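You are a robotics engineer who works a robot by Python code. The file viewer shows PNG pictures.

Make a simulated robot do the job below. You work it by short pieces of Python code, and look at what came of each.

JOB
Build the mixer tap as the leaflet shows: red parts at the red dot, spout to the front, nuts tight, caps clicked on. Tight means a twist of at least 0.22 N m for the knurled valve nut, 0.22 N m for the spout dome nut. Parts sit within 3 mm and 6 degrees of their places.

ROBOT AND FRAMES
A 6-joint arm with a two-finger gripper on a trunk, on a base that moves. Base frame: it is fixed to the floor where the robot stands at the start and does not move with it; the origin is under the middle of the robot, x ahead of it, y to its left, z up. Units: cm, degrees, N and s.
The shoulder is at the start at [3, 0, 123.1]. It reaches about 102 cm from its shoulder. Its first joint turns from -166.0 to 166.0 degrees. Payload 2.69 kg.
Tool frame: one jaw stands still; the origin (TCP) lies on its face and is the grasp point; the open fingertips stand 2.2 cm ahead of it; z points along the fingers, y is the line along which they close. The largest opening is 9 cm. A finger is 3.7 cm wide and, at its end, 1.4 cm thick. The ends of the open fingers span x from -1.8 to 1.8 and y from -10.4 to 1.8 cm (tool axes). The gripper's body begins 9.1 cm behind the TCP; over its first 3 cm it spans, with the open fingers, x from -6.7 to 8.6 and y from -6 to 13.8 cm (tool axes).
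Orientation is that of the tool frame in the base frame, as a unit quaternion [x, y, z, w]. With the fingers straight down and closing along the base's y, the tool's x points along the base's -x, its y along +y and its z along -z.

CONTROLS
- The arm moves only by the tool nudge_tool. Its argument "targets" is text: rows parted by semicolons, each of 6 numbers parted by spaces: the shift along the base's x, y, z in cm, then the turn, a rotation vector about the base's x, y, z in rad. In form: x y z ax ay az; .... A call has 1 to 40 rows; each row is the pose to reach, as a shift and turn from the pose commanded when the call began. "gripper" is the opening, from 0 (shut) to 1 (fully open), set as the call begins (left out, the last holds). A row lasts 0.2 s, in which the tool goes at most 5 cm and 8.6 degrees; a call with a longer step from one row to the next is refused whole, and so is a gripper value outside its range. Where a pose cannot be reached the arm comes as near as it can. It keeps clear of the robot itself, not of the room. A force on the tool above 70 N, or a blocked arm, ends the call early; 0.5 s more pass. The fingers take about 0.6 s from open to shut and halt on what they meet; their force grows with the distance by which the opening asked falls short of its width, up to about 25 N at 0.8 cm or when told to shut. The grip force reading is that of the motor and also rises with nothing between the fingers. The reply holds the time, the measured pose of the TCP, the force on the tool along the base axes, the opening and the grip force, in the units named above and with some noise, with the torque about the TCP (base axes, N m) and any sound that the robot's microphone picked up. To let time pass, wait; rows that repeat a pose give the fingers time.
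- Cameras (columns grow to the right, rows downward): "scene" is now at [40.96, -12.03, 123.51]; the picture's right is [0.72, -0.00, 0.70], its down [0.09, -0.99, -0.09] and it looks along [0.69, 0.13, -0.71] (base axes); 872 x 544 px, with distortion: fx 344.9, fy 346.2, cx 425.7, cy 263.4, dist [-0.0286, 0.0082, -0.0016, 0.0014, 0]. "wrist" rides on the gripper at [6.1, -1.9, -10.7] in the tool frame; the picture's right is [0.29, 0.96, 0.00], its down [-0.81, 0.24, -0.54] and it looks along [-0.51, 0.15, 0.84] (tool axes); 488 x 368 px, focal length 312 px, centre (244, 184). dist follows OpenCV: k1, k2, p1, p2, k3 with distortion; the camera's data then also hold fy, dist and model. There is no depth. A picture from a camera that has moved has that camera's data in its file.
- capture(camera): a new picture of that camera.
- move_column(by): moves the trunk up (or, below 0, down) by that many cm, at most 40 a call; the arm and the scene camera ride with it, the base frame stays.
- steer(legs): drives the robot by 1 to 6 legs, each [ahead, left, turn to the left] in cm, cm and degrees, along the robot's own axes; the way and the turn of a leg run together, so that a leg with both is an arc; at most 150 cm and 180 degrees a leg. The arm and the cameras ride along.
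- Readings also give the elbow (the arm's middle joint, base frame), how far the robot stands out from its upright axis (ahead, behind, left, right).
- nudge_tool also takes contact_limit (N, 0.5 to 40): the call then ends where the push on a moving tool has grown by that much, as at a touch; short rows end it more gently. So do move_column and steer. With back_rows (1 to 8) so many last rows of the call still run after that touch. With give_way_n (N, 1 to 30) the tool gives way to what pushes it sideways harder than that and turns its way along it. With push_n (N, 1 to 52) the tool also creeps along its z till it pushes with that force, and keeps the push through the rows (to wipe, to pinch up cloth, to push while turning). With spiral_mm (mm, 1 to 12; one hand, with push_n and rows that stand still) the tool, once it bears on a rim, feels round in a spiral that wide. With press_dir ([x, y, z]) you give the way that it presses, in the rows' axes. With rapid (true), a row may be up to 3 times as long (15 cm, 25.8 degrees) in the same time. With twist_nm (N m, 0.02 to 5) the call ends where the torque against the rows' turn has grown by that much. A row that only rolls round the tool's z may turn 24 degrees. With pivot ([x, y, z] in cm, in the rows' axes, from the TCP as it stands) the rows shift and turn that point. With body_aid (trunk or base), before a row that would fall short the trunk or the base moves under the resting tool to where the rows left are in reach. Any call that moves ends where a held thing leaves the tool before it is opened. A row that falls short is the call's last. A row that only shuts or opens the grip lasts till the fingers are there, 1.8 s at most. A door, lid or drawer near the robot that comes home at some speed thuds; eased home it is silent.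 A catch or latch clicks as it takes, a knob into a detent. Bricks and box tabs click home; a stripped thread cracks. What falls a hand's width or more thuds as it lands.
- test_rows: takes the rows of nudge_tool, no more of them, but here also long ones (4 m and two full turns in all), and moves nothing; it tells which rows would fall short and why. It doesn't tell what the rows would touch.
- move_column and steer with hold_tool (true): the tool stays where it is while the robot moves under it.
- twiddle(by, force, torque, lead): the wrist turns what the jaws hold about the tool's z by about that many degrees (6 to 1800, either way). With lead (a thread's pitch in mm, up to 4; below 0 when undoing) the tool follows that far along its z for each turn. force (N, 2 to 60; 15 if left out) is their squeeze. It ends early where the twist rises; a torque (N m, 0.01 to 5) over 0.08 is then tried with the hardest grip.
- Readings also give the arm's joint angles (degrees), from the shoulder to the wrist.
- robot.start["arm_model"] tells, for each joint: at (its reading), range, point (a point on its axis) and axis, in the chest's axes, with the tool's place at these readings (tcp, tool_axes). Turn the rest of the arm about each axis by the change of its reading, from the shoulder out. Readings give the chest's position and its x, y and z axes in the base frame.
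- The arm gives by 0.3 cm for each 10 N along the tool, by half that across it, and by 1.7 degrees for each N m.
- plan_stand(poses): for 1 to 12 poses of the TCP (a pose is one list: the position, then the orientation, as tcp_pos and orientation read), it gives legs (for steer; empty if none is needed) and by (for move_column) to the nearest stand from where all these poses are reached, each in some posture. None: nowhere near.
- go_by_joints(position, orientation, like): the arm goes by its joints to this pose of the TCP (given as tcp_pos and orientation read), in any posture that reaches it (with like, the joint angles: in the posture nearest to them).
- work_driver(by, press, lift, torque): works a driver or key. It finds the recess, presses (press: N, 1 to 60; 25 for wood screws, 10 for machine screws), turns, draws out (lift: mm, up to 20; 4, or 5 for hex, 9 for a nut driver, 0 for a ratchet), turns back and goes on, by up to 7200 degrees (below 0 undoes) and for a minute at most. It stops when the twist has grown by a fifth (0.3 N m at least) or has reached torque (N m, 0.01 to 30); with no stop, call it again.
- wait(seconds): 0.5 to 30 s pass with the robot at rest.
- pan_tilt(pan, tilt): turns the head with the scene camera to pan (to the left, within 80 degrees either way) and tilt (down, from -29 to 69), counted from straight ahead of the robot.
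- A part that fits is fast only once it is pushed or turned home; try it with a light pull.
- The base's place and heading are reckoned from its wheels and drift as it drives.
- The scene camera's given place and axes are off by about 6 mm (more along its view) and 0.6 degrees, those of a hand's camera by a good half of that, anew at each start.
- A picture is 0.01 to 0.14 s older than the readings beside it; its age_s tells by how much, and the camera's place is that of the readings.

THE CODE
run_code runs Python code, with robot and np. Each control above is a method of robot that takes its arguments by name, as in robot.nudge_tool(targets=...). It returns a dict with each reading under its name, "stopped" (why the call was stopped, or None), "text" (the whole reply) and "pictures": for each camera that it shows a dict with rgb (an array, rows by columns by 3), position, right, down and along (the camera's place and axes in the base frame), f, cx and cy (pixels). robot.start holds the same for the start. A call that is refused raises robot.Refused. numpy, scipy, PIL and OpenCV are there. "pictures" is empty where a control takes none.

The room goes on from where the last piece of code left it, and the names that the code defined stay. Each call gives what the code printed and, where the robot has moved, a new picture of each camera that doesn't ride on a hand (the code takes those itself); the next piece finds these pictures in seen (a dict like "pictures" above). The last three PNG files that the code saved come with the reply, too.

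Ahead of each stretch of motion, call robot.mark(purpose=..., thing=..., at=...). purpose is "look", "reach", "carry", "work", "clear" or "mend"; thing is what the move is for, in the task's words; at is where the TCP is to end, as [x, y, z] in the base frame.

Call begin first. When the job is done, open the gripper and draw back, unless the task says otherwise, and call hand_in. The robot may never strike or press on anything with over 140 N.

Request:
begin()

```text
The code runs in /workdir/runs/start0.
clock: 0.0
tcp_pos: [34.54, -24.65, 113.7]
orientation: [0.0, 1.0, 0.0, 0.0]
ft_force: [-0.7, 0.3, -0.1]
moment: [0.02, 0.02, 0.01]
opening: 9.0
grasp_force: 0.0
joint angles: [38.1, 10.5, 0.0, 126.3, 0.0, 43.2, -38.1]
elbow: [11.95, -6.74, 162.48]
trunk travel left (down, up): [-30.0, 24.0]
robot x, y, heading: [0.14, 0.28, 0.3]
stands out: [43.5, 27.0, 27.0, 35.4]
chest position: [0.19, -0.18, 123.06]
chest axes: [[1.0, 0.0, -0.0018], [0.0, 1.0, 0.0011], [0.0018, -0.0011, 1.0]]
head pan, tilt: [-44.4, -7.3]
at 0 s; pictures: scene
```

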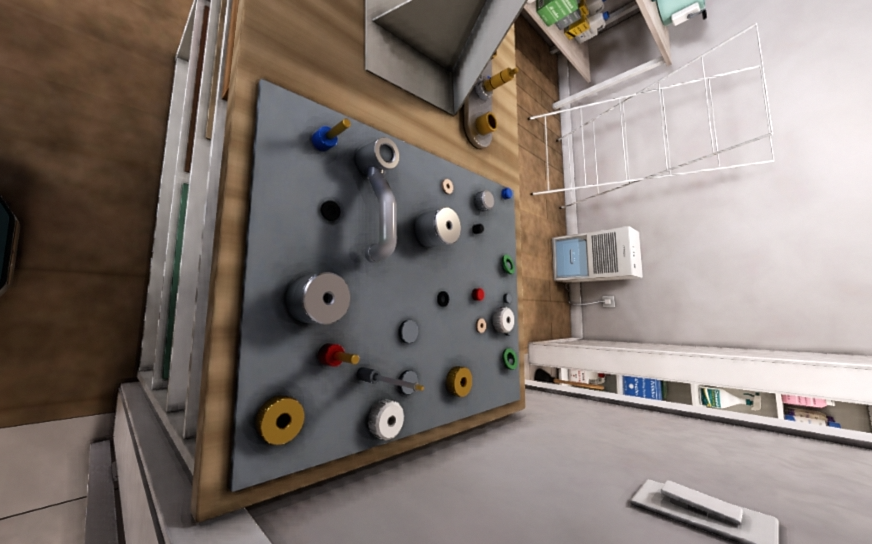

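```python
import json
from PIL import Image
s=robot.start
for k,v in s.items():
    if k!='pictures': print(k, v)
for c,p in s['pictures'].items():
    print(c,{k:(v if k!='rgb' else v.shape) for k,v in p.items()})
r=robot.capture(camera='scene'); p=r['pictures']['scene']
Image.fromarray(p['rgb']).rotate(90,expand=True).resize((1088,1744),Image.LANCZOS).save('a.png')
r=robot.capture(camera='wrist'); p=r['pictures']['wrist']
print({k:(v if k!='rgb' else v.shape) for k,v in p.items()})
Image.fromarray(p['rgb']).resize((976,736),Image.LANCZOS).save('b.png')
print([m for m in dir(robot) if not m.startswith('_')])
```

```text
stopped None
text clock: 0.0
tcp_pos: [34.54, -24.65, 113.7]
orientation: [0.0, 1.0, 0.0, 0.0]
ft_force: [-0.7, 0.3, -0.1]
moment: [0.02, 0.02, 0.01]
opening: 9.0
grasp_force: 0.0
joint angles: [38.1, 10.5, 0.0, 126.3, 0.0, 43.2, -38.1]
elbow: [11.95, -6.74, 162.48]
trunk travel left (down, up): [-30.0, 24.0]
robot x, y, heading: [0.14, 0.28, 0.3]
stands out: [43.5, 27.0, 27.0, 35.4]
chest position: [0.19, -0.18, 123.06]
chest axes: [[1.0, 0.0, -0.0018], [0.0, 1.0, 0.0011], [0.0018, -0.0011, 1.0]]
head pan, tilt: [-44.4, -7.3]
clock 0.0
tcp_pos [34.54, -24.65, 113.7]
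orientation [0.0, 1.0, 0.0, 0.0]
ft_force [-0.7, 0.3, -0.1]
moment [0.02, 0.02, 0.01]
opening 9.0
grasp_force 0.0
joint angles [38.1, 10.5, 0.0, 126.3, 0.0, 43.2, -38.1]
elbow [11.95, -6.74, 162.48]
trunk travel left (down, up) [-30.0, 24.0]
robot x, y, heading [0.14, 0.28, 0.3]
stands out [43.5, 27.0, 27.0, 35.4]
chest position [0.19, -0.18, 123.06]
chest axes [[1.0, 0.0, -0.0018], [0.0, 1.0, 0.0011], [0.0018, -0.0011, 1.0]]
head pan, tilt [-44.4, -7.3]
arm_model {'at': [38.14, 10.49, 0.0, 126.28, 0.0, 43.18, -38.14], 'range': [[-164.0, 164.0], [-84.0, 118.0], [0.0, 0.0], [2.0, 147.0], [-164.0, 164.0], [-115.0, 115.0], [-172.0, 172.0]], 'point': [[2.81, 0.12, -17.24], [2.78, 0.14, 0.07], [4.5, -1.22, 12.04], [11.57, -6.78, 39.26], [20.31, -13.64, 33.26], [34.05, -24.43, 14.75], [34.07, -24.44, 7.75]], 'axis': [[0.0018, -0.0011, -1.0], [0.6176, 0.7865, 0.0002], [0.0, 0.0, 0.0], [0.6176, 0.7865, 0.0002], [0.54, -0.4239, -0.7271], [0.6176, 0.7865, 0.0002], [0.0026, -0.0017, -1.0]], 'slides': [False, False, False, False, False, False, False], 'tcp': [34.11, -24.47, -9.05], 'tool_axes': [[-1.0, 0.0001, -0.0026], [0.0001, 1.0, -0.0017], [0.0026, -0.0017, -1.0]]}
scene {'position': array([ 40.96, -12.03, 123.51]), 'right': array([ 7.155e-01, -4.000e-04,  6.986e-01]), 'down': array([ 0.089 , -0.9918, -0.0918]), 'along': array([ 0.6929,  0.1278, -0.7096]), 'f': 344.9, 'cx': 425.7, 'cy': 263.4, 'fy': 346.2, 'dist': array([-0.0286,  0.0082, -0.0016,  0.0014,  0.    ]), 'model': 'radial', 'age_s': 0.033, 'rgb': (544, 872, 3)}
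wrist {'position': array([ 28.4 , -26.53, 124.54]), 'right': array([-0.2887,  0.9574,  0.0016]), 'down': array([0.8086, 0.243 , 0.5357]), 'along': array([ 0.5125,  0.156 , -0.8444]), 'f': 312.3, 'cx': 244.0, 'cy': 184.0, 'age_s': 0.031, 'rgb': (368, 488, 3)}
{'position': array([ 28.4 , -26.53, 124.54]), 'right': array([-0.2887,  0.9574,  0.0016]), 'down': array([0.8086, 0.243 , 0.5357]), 'along': array([ 0.5125,  0.156 , -0.8444]), 'f': 312.3, 'cx': 244.0, 'cy': 184.0, 'age_s': 0.031, 'rgb': (368, 488, 3)}
['Refused', 'start']
at 0 s; pictures: a.png, b.png
```

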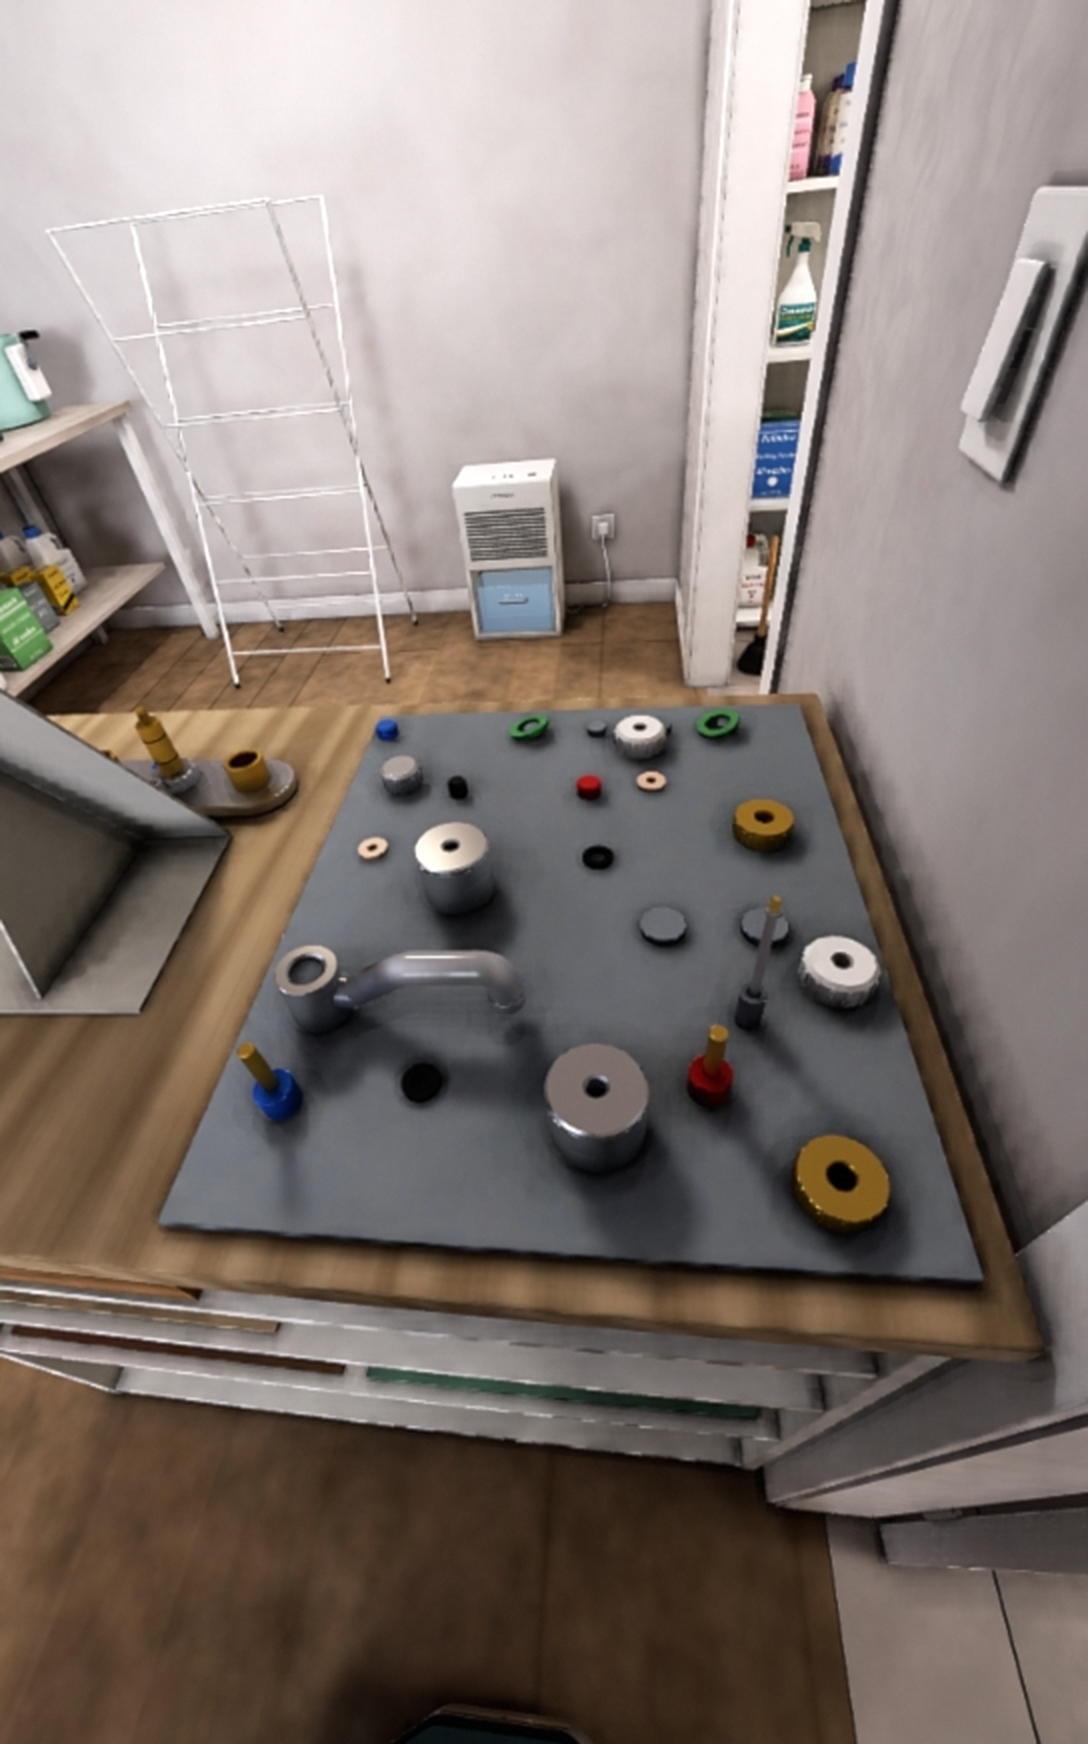

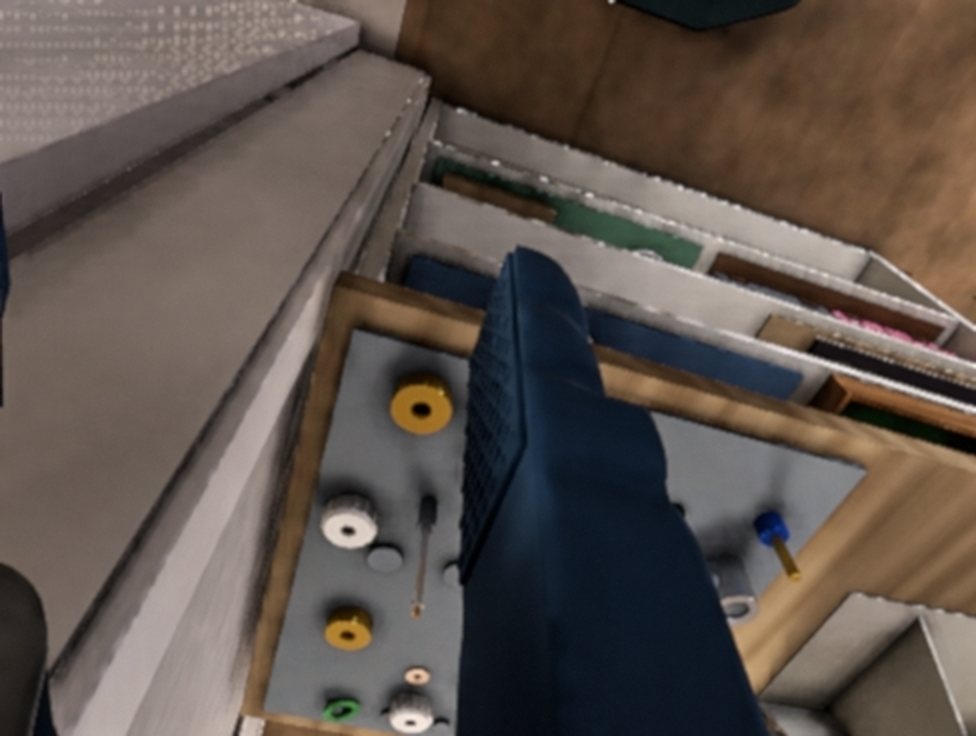

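```python
import cv2, pickle
PICS={}
def keep(name,p):
    PICS[name]=p; pickle.dump(PICS,open('pics.pkl','wb'))
keep('s0',robot.capture(camera='scene')['pictures']['scene'])
keep('w0',robot.capture(camera='wrist')['pictures']['wrist'])
robot.mark(purpose='look',thing='leaflet and tap body',at=[34.54,-24.65,113.7])
r=robot.pan_tilt(pan=-44.4,tilt=-29)
print(r['text'])
p=robot.capture(camera='scene')['pictures']['scene']; keep('s1',p)
print({k:(v if k!='rgb' else v.shape) for k,v in p.items()})
Image.fromarray(p['rgb']).rotate(90,expand=True).resize((1088,1744),Image.LANCZOS).save('a.png')
```

```text
clock: 1.2
tcp_pos: [34.56, -24.67, 113.68]
orientation: [0.0, 1.0, 0.001, 0.0]
ft_force: [0.1, 0.3, 0.1]
moment: [0.03, -0.01, -0.02]
opening: 9.0
grasp_force: 0.0
joint angles: [38.2, 10.6, 0.0, 126.2, 0.0, 43.2, -38.2]
elbow: [11.95, -6.74, 162.48]
trunk travel left (down, up): [-30.0, 24.0]
robot x, y, heading: [0.14, 0.28, 0.3]
stands out: [42.7, 27.0, 27.0, 35.5]
chest position: [0.19, -0.17, 123.06]
chest axes: [[1.0, 0.0, -0.0018], [0.0, 1.0, 0.0011], [0.0018, -0.0011, 1.0]]
head pan, tilt: [-44.4, -28.6]
{'position': array([ 39.6 ,  -8.97, 124.91]), 'right': array([ 0.7162, -0.0011,  0.6979]), 'down': array([ 0.3345, -0.8772, -0.3445]), 'along': array([ 0.6126,  0.4802, -0.6278]), 'f': 344.9, 'cx': 425.7, 'cy': 263.4, 'fy': 346.2, 'dist': array([-0.0286,  0.0082, -0.0016,  0.0014,  0.    ]), 'model': 'radial', 'age_s': 0.052, 'rgb': (544, 872, 3)}
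at 1 s; pictures: scene, a.png
```

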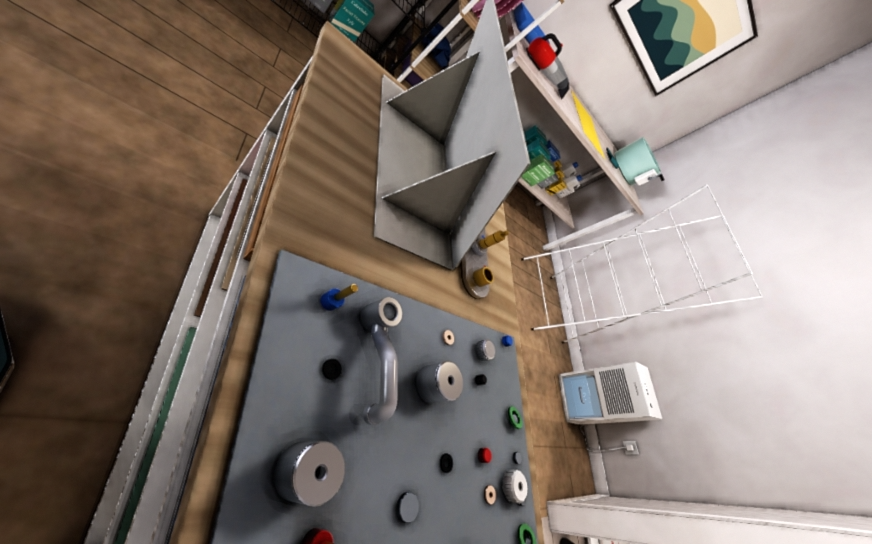

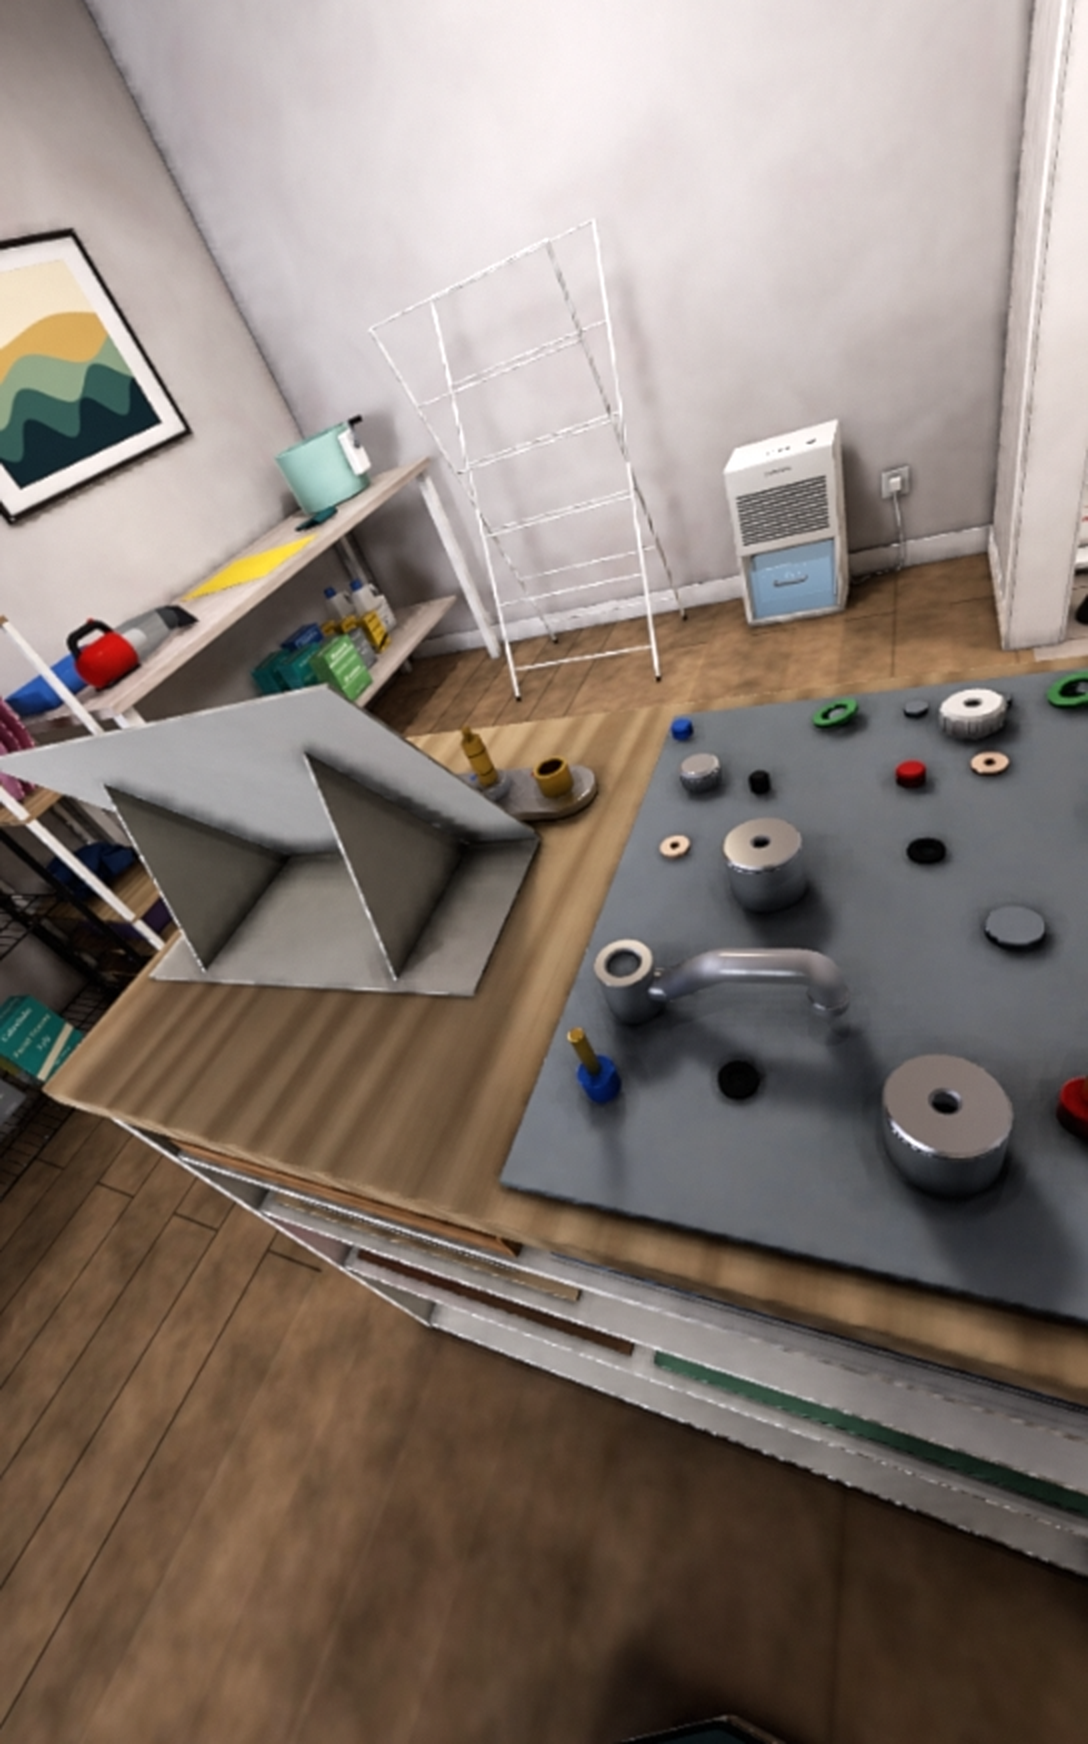

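```python
def K_of(p):
    return np.array([[p['f'],0,p['cx']],[0,p.get('fy',p['f']),p['cy']],[0,0,1.]]), np.array(p.get('dist',np.zeros(5)),float)
def Rc(p):
    R=np.stack([p['right'],p['down'],p['along']],1).astype(float)
    u,_,vt=np.linalg.svd(R); return u@vt
def ray(p,u,v):
    K,d=K_of(p)
    n=cv2.undistortPoints(np.array([[[u,v]]],float),K,d)[0,0]
    w=Rc(p)@np.array([n[0],n[1],1]); return np.array(p['position'],float), w/np.linalg.norm(w)
def onz(p,u,v,z):
    o,w=ray(p,u,v); return o+w*(z-o[2])/w[2]
def proj(p,X):
    K,d=K_of(p); X=np.atleast_2d(np.array(X,float))
    c=(X-p['position'])@Rc(p)
    uv,_=cv2.projectPoints(c.reshape(-1,1,3),np.zeros(3),np.zeros(3),K,d); return uv.reshape(-1,2)
def tri(obs):
    A=np.zeros((3,3));b=np.zeros(3);rs=[]
    for p,u,v in obs:
        o,w=ray(p,u,v);M=np.eye(3)-np.outer(w,w);A+=M;b+=M@o;rs.append((o,M))
    X=np.linalg.solve(A,b); return X,[float(np.linalg.norm(M@(X-o))) for o,M in rs]
s0,s1,w0=PICS['s0'],PICS['s1'],PICS['w0']
np.set_printoptions(precision=2,suppress=True,linewidth=150)
print('nut',tri([(s0,283.5,421),(w0,211,204.5)]))
print('matcorner',tri([(s0,231,491),(w0,176.5,165)]))
print('matcorner2',tri([(s0,259,80),(w0,433,234),(s1,279,250)]))
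print('tablecorner',tri([(s0,195,522),(w0,169,142)]))
print('white',tri([(s0,391,421),(w0,174,265)]))
print('green',tri([(s0,510,359),(w0,171,355)]))
```

```text
nut (array([ 55.89, -23.35,  87.4 ]), [0.12859949705850857, 0.12859949705850468])
matcorner (array([ 51.93, -29.5 ,  85.36]), [0.05534732306603346, 0.055347323066033155])
matcorner2 (array([52.01, 12.7 , 86.15]), [0.15284189294026992, 0.05769608761906568, 0.14517157761644808])
tablecorner (array([ 49.02, -31.26,  84.95]), [0.2066046791489128, 0.20660467914892724])
white (array([ 69.85, -26.33,  87.45]), [0.07086848418748347, 0.07086848418748756])
green (array([101.06, -21.93,  85.47]), [0.09318541255198572, 0.09318541255199064])
at 1 s; pictures: none, as the robot has not moved
```

```python
Z=85.3
def a2s(x,y): # from rotated 2x view to raw pixel
    return 871.5-(y+0.0)/2 , x/2-0.25
for n,p,(x,y),z in [('tab near right',s0,(1045,1352),Z),('tab far right',s0,(815,694),Z),('tab near left',s1,(48,1088),Z),('tab far mid',s1,(420,738),Z),('tab left edge',s1,(180,935),Z),
  ('stand base nr',s1,(473,994),Z),('stand base fr',s1,(540,838),Z),('stand base nl',s1,(150,977),Z),
  ('mat nl',s1,(502,1186),Z),('mat fl',s1,(672,712),Z),('mat fr',s0,(802,704),Z),('mat nr',s0,(983,1282),Z),
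  ('socket',s1,(553,795),86.5),('post',s1,(487,795),86.5),
  ('wall far a',s0,(670,603),0),('wall far b',s0,(120,630),0),('rack foot1',s0,(237,686),0),('rack foot2',s0,(388,682),0),('rack 3',s0,(281,630),0),('dehum',s0,(478,640),0),('dehum',s0,(565,636),0),
  ('cab',s0,(686,686),0),('cab',s0,(770,690),0),('shelf foot',s1,(497,657),0),('table foot r',s0,(745,1467),0),('table foot l',s1,(430,1325),0),('wall corner',s0,(768,1500),0),
  ('box',s1,(45,1085),20),('wire',s1,(60,1130),0),('rack',s1,(160,948),0)]:
    print(n,onz(p,*a2s(x,y),z))
print('stand top r',tri([(s1,*a2s(328,686)),(s0,*a2s(0,686))]))
def crop(p,box,sc,name,rot=False):
    im=Image.fromarray(p['rgb']).crop(box); im=im.resize((im.width*sc,im.height*sc),Image.BICUBIC)
    if rot: im=im.rotate(90,expand=True)
    im.save(name)
crop(s0,(290,0,550,270),5,'a.png',True)
crop(s0,(230,240,550,500),5,'b.png',True)
```

```text
tab near right [ 49.16 -31.28  85.3 ]
tab far right [106.41 -32.15  85.3 ]
tab near left [51.14 64.7  85.3 ]
tab far mid [107.7   49.26  85.3 ]
tab left edge [71.25 64.29 85.3 ]
stand base nr [66.58 21.9  85.3 ]
stand base fr [85.66 22.72 85.3 ]
stand base nl [65.16 63.37 85.3 ]
mat nl [52.27 13.22 85.3 ]
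mat fl [106.11  13.66  85.3 ]
mat fr [104.56 -30.53  85.3 ]
mat nr [ 51.95 -29.58  85.3 ]
socket [90.92 22.69 86.5 ]
post [91.82 31.02 86.5 ]
wall far a [328.33 -34.24   0.  ]
wall far b [331.54 215.64   0.  ]
rack foot1 [273.4 133.7   0. ]
rack foot2 [271.38  72.49   0.  ]
rack 3 [321.61 132.81   0.  ]
dehum [302.49  42.66   0.  ]
dehum [302.45   7.86   0.  ]
cab [260.44 -35.87   0.  ]
cab [255.97 -63.19   0.  ]
shelf foot [320.03 163.6    0.  ]
table foot r [ 51.2  -29.77   0.  ]
table foot l [52.95 64.88  0.  ]
wall corner [ 47.93 -32.37   0.  ]
box [ 70.71 188.37  20.  ]
wire [ 65.64 202.51   0.  ]
rack [132.95 227.03   0.  ]
stand top r (array([ 46.42,  -4.15, 121.29]), [1.762965450895362, 1.7629654508953623])
at 1 s; pictures: a.png, b.png
```

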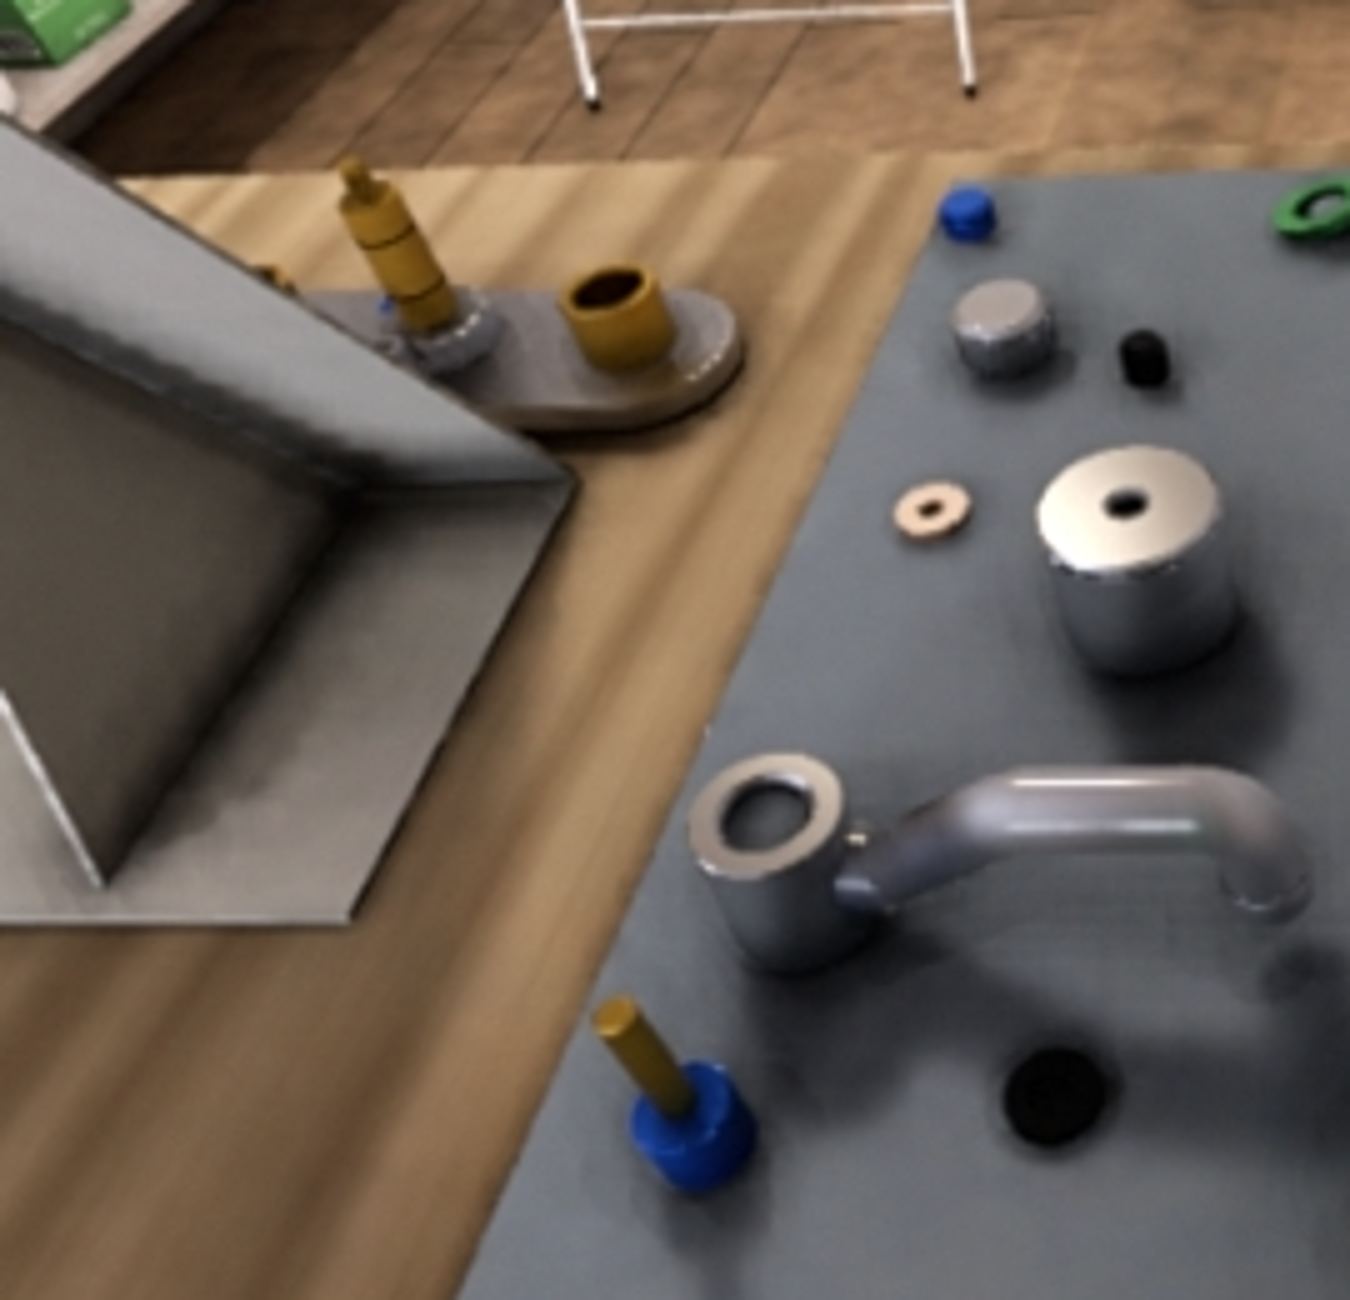

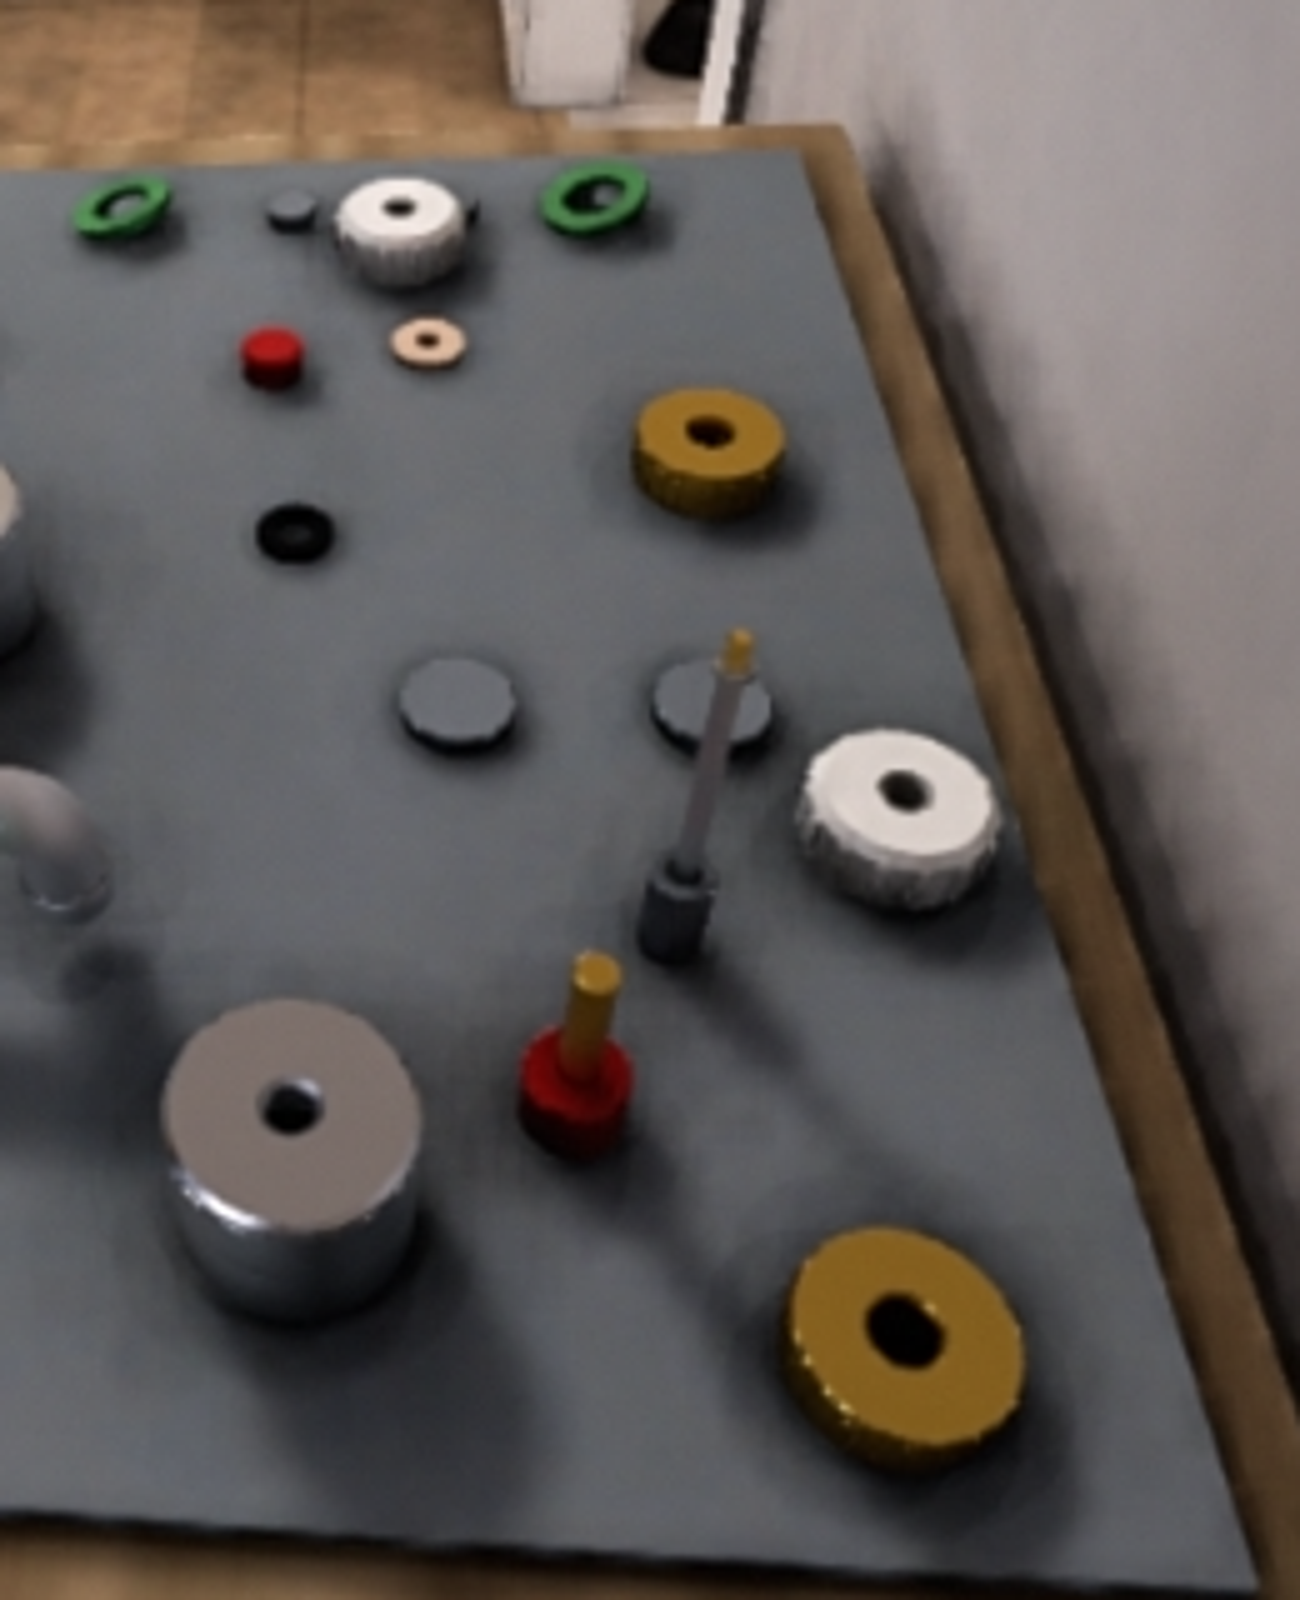

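```python
def ortho(p,x0,x1,y0,y1,z,res):
    # image: up = +x, left = +y
    xs=np.arange(x1,x0,-res); ys=np.arange(y1,y0,-res)
    X,Y=np.meshgrid(xs,ys,indexing='ij')
    P=np.stack([X.ravel(),Y.ravel(),np.full(X.size,z)],1)
    c=(P-p['position'])@Rc(p)
    K,d=K_of(p)
    x=c[:,0]/c[:,2];y=c[:,1]/c[:,2];r2=x*x+y*y
    k=1+d[0]*r2+d[1]*r2*r2
    xd=x*k+2*d[2]*x*y+d[3]*(r2+2*x*x); yd=y*k+d[2]*(r2+2*y*y)+2*d[3]*x*y
    u=K[0,0]*xd+K[0,2];v=K[1,1]*yd+K[1,2]
    bad=(c[:,2]<=0)|(r2>4);u[bad]=-10;v[bad]=-10
    return cv2.remap(p['rgb'],u.reshape(X.shape).astype(np.float32),v.reshape(X.shape).astype(np.float32),cv2.INTER_CUBIC)
def grid(im,x0,x1,y0,y1,res,step,col=(0,255,255)):
    im=im.copy()
    for x in np.arange(np.ceil(x0/step)*step,x1,step):
        r=int(round((x1-x)/res)); cv2.line(im,(0,r),(im.shape[1],r),col,1); cv2.putText(im,'%g'%x,(2,r-2),0,0.45,(255,255,0),1)
    for y in np.arange(np.ceil(y0/step)*step,y1,step):
        c=int(round((y1-y)/res)); cv2.line(im,(c,0),(c,im.shape[0]),col,1); cv2.putText(im,'%g'%y,(c+2,12),0,0.45,(255,255,0),1)
    return im
b=(-60,340,-80,280)
a=ortho(s1,*b,0,0.4); a0=ortho(s0,*b,0,0.4); m=a.sum(2)==0; a[m]=a0[m]
Image.fromarray(grid(a,*b,0.4,50)).save('a.png')
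```

```text
at 1 s; pictures: a.png
```

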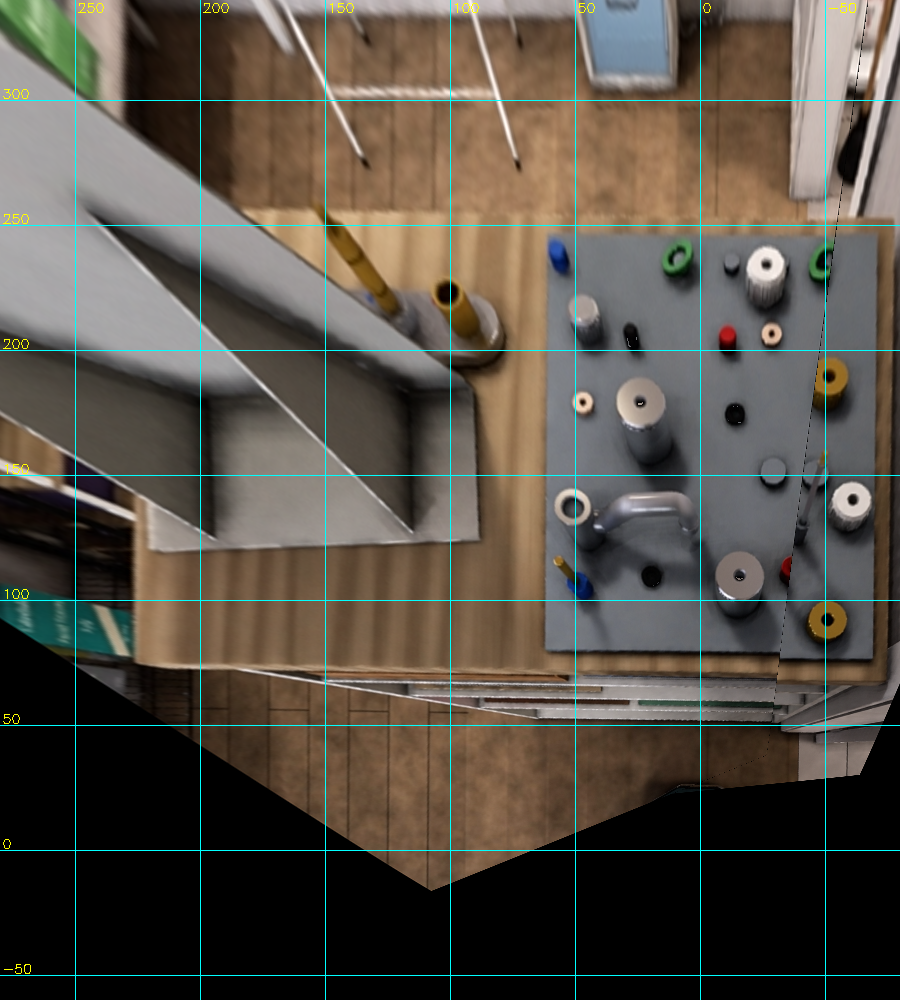

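```python
robot.mark(purpose='look',thing='floor on the way round the table',at=[34.54,-24.65,113.7])
r=robot.pan_tilt(pan=-76,tilt=-29)
p=robot.capture(camera='scene')['pictures']['scene']; keep('s2',p)
print({k:(v if k!='rgb' else v.shape) for k,v in p.items()})
b=(-100,200,-80,280)
a=ortho(p,*b,0,0.4)
Image.fromarray(grid(a,*b,0.4,50)).save('a.png')
```

```text
{'position': array([ 41.57,  -8.97, 128.33]), 'right': array([ 0.24, -0.  ,  0.97]), 'down': array([ 0.46, -0.88, -0.12]), 'along': array([ 0.85,  0.48, -0.21]), 'f': 344.9, 'cx': 425.7, 'cy': 263.4, 'fy': 346.2, 'dist': array([-0.03,  0.01, -0.  ,  0.  ,  0.  ]), 'model': 'radial', 'age_s': 0.025, 'rgb': (544, 872, 3)}
at 3 s; pictures: scene, a.png
```

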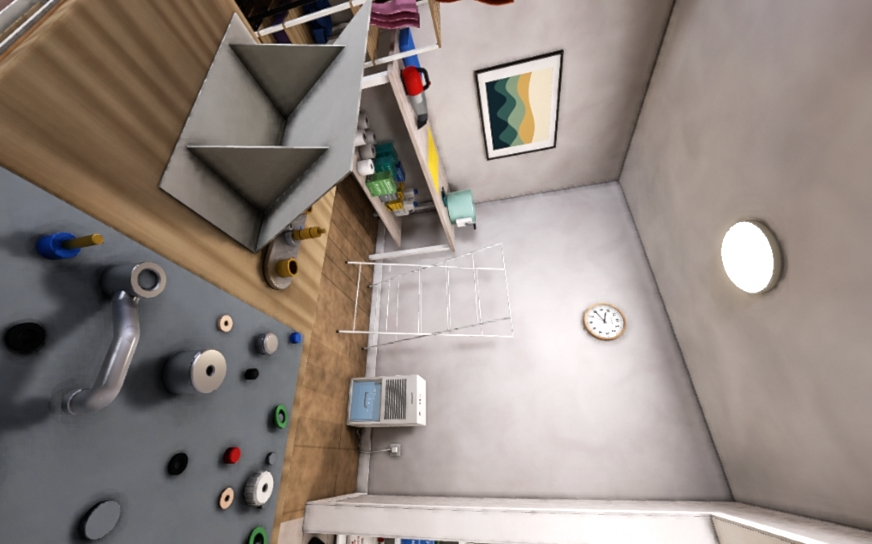

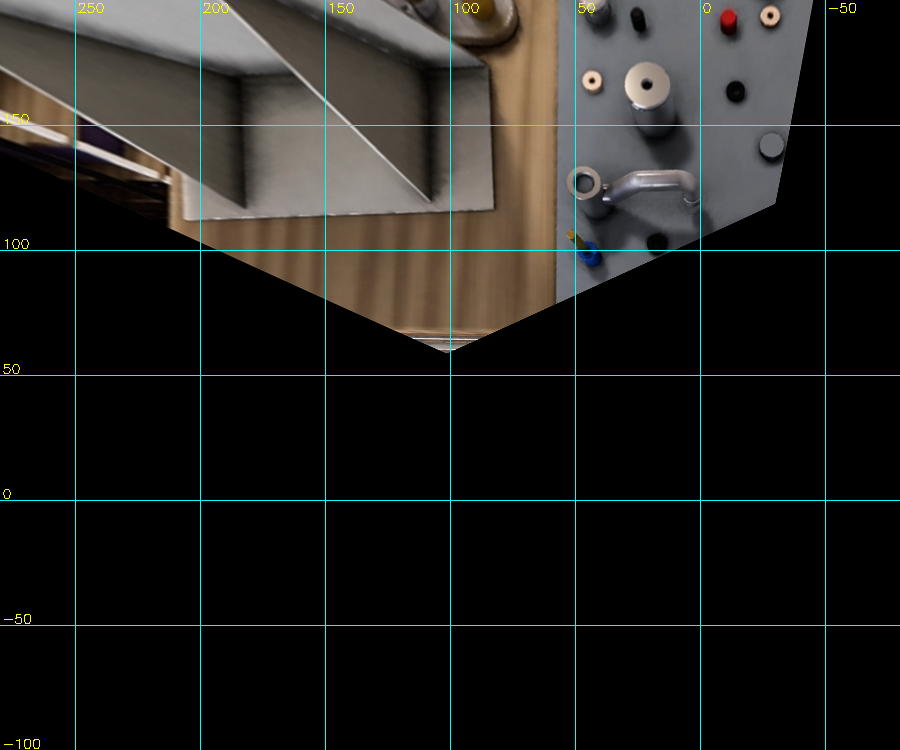

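```python
r=robot.pan_tilt(pan=-15,tilt=-29)
p=robot.capture(camera='scene')['pictures']['scene']; keep('s3',p)
print({k:(v if k!='rgb' else v.shape) for k,v in p.items()})
b=(-100,200,-80,280)
a=ortho(p,*b,0,0.4)
Image.fromarray(grid(a,*b,0.4,50)).save('a.png')
```

```text
{'position': array([ 36.42,  -8.96, 123.11]), 'right': array([ 0.97, -0.  ,  0.26]), 'down': array([ 0.12, -0.88, -0.46]), 'along': array([ 0.23,  0.48, -0.85]), 'f': 344.9, 'cx': 425.7, 'cy': 263.4, 'fy': 346.2, 'dist': array([-0.03,  0.01, -0.  ,  0.  ,  0.  ]), 'model': 'radial', 'age_s': 0.038, 'rgb': (544, 872, 3)}
at 4 s; pictures: scene, a.png
```

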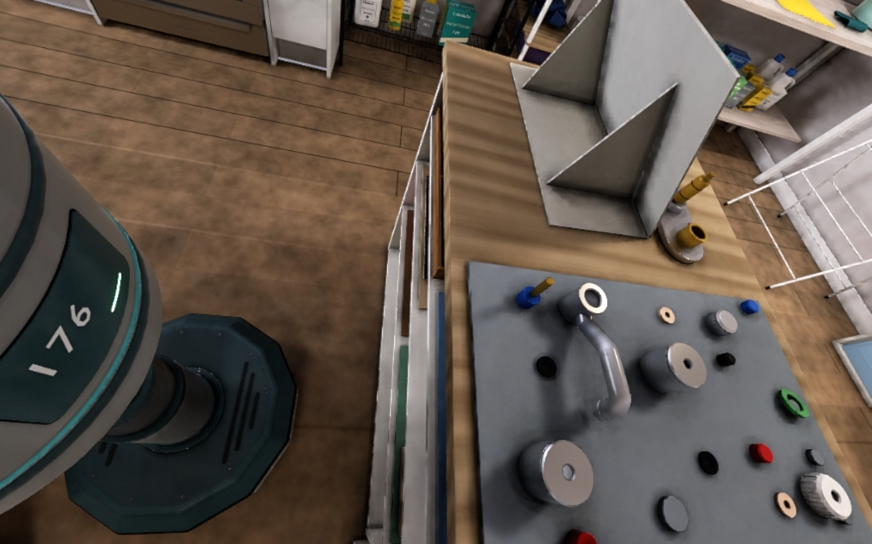

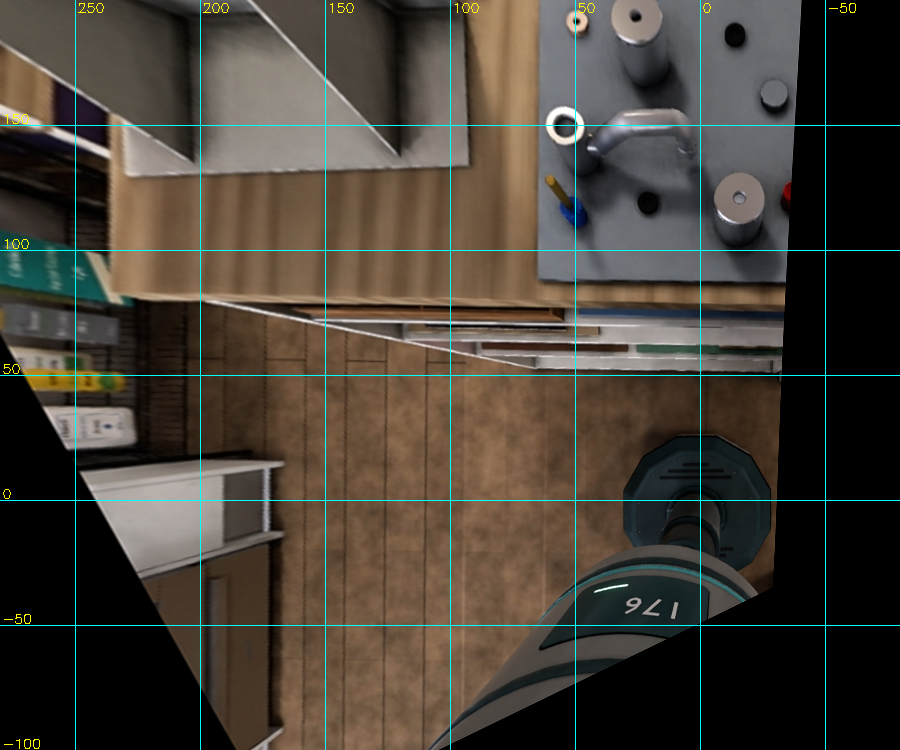

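```python
robot.mark(purpose='reach',thing='front of the table (leaflet and tap body)',at=[45,90,113.7])
r=robot.steer(legs=[[10,115,0]])
print(r['text'])
r=robot.pan_tilt(pan=-42,tilt=0)
p=robot.capture(camera='scene')['pictures']['scene']; keep('s4',p)
print({k:(v if k!='rgb' else v.shape) for k,v in p.items()})
b=(0,340,-80,280)
a=ortho(p,*b,0,0.4)
Image.fromarray(grid(a,*b,0.4,50)).save('a.png')
```

```text
clock: 10.3
tcp_pos: [44.53, 89.54, 113.74]
orientation: [0.01, 1.0, 0.0, -0.001]
ft_force: [-0.7, -0.7, 0.1]
moment: [0.01, -0.01, -0.02]
opening: 9.0
grasp_force: 0.0
joint angles: [38.2, 10.6, 0.0, 126.2, 0.0, 43.2, -38.2]
elbow: [22.21, 107.91, 162.36]
trunk travel left (down, up): [-30.0, 24.0]
robot x, y, heading: [10.34, 115.24, -1.4]
stands out: [40.9, 27.0, 27.0, 35.5]
chest position: [10.59, 114.92, 123.04]
chest axes: [[0.9998, -0.0201, -0.0018], [0.0201, 0.9998, 0.0013], [0.0018, -0.0014, 1.0]]
head pan, tilt: [-15.0, -28.6]
{'position': array([ 51.15, 100.93, 122.94]), 'right': array([ 0.74, -0.02,  0.67]), 'down': array([-0.02, -1.  , -0.  ]), 'along': array([ 0.67, -0.01, -0.74]), 'f': 344.9, 'cx': 425.7, 'cy': 263.4, 'fy': 346.2, 'dist': array([-0.03,  0.01, -0.  ,  0.  ,  0.  ]), 'model': 'radial', 'age_s': 0.046, 'rgb': (544, 872, 3)}
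at 12 s; pictures: scene, a.png
```

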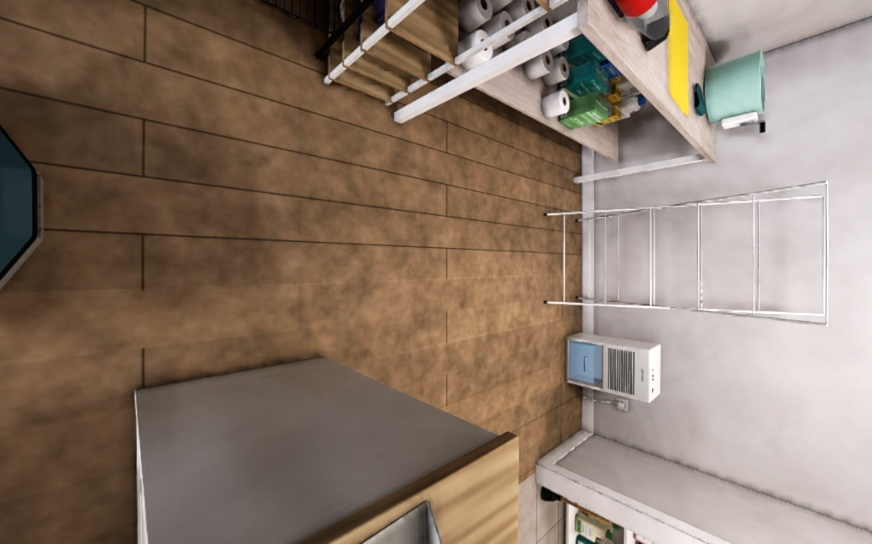

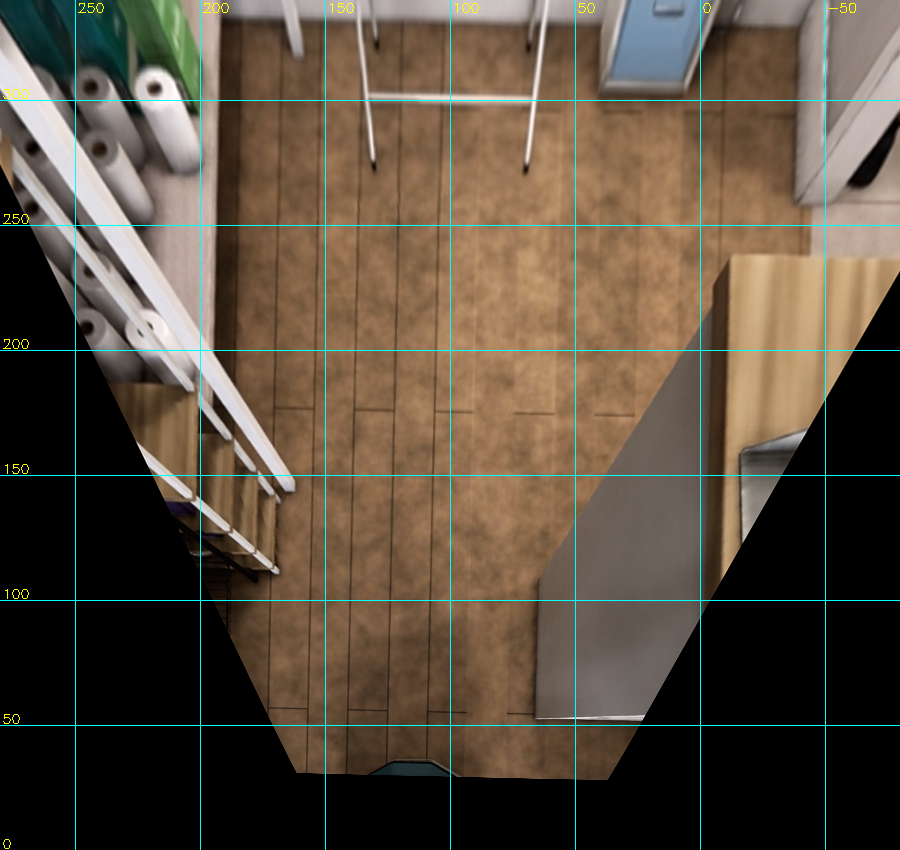

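```python
def leg_to(x,y,h,X,Y,H):
    th=np.radians(H-h); c,s=np.cos(np.radians(h)),np.sin(np.radians(h))
    d=np.array([c*(X-x)+s*(Y-y),-s*(X-x)+c*(Y-y)])
    if abs(th)<1e-3: return [d[0],d[1],H-h]
    V=np.array([[np.sin(th),-(1-np.cos(th))],[1-np.cos(th),np.sin(th)]])/th
    v=np.linalg.solve(V,d); return [float(v[0]),float(v[1]),float(H-h)]
legs=[leg_to(10.3,115.2,-1.4,110,113,-1.4),leg_to(110,113,-1.4,160,66,-90),leg_to(160,66,-90,149,28,-180)]
print(legs)
robot.mark(purpose='reach',thing='front of the table (leaflet and tap body)',at=[114.5,52.6,113.7])
r=robot.steer(legs=[[round(float(a),1) for a in l] for l in legs])
print(r['text'])
p=robot.capture(camera='scene')['pictures']['scene']; keep('s5',p)
print({k:(v if k!='rgb' else v.shape) for k,v in p.items()})
Image.fromarray(p['rgb']).rotate(90,expand=True).resize((1088,1744),Image.LANCZOS).save('a.png')
p=robot.capture(camera='wrist')['pictures']['wrist']; keep('w5',p)
Image.fromarray(p['rgb']).resize((976,736),Image.LANCZOS).save('b.png')
```

```text
[[np.float64(99.7239893231198), np.float64(0.2365448843009137), 0.0], [75.8975124978176, 3.2758927996975538, -88.6], [38.48451000647497, 21.205750411731103, -90.0]]
clock: 24.4
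tcp_pos: [116.31, 56.72, 113.88]
orientation: [0.998, -0.065, 0.001, 0.001]
ft_force: [0.8, 1.0, -0.2]
moment: [-0.01, 0.0, 0.01]
opening: 9.0
grasp_force: 0.1
joint angles: [38.2, 10.5, 0.0, 126.2, 0.1, 43.2, -38.3]
elbow: [136.81, 35.8, 162.16]
trunk travel left (down, up): [-30.0, 24.0]
robot x, y, heading: [147.15, 27.76, 172.4]
stands out: [43.4, 27.0, 27.0, 35.4]
chest position: [147.01, 27.62, 123.02]
chest axes: [[-0.9913, 0.1315, -0.0017], [-0.1315, -0.9913, 0.0009], [-0.0016, 0.0012, 1.0]]
head pan, tilt: [-42.0, 0.0]
cut short: leg 2, 3
{'position': array([108.38,  46.07, 122.97]), 'right': array([-0.74,  0.1 ,  0.67]), 'down': array([ 0.13,  0.99, -0.  ]), 'along': array([-0.66,  0.09, -0.74]), 'f': 344.9, 'cx': 425.7, 'cy': 263.4, 'fy': 346.2, 'dist': array([-0.03,  0.01, -0.  ,  0.  ,  0.  ]), 'model': 'radial', 'age_s': 0.026, 'rgb': (544, 872, 3)}
at 24 s; pictures: scene, a.png, b.png
```

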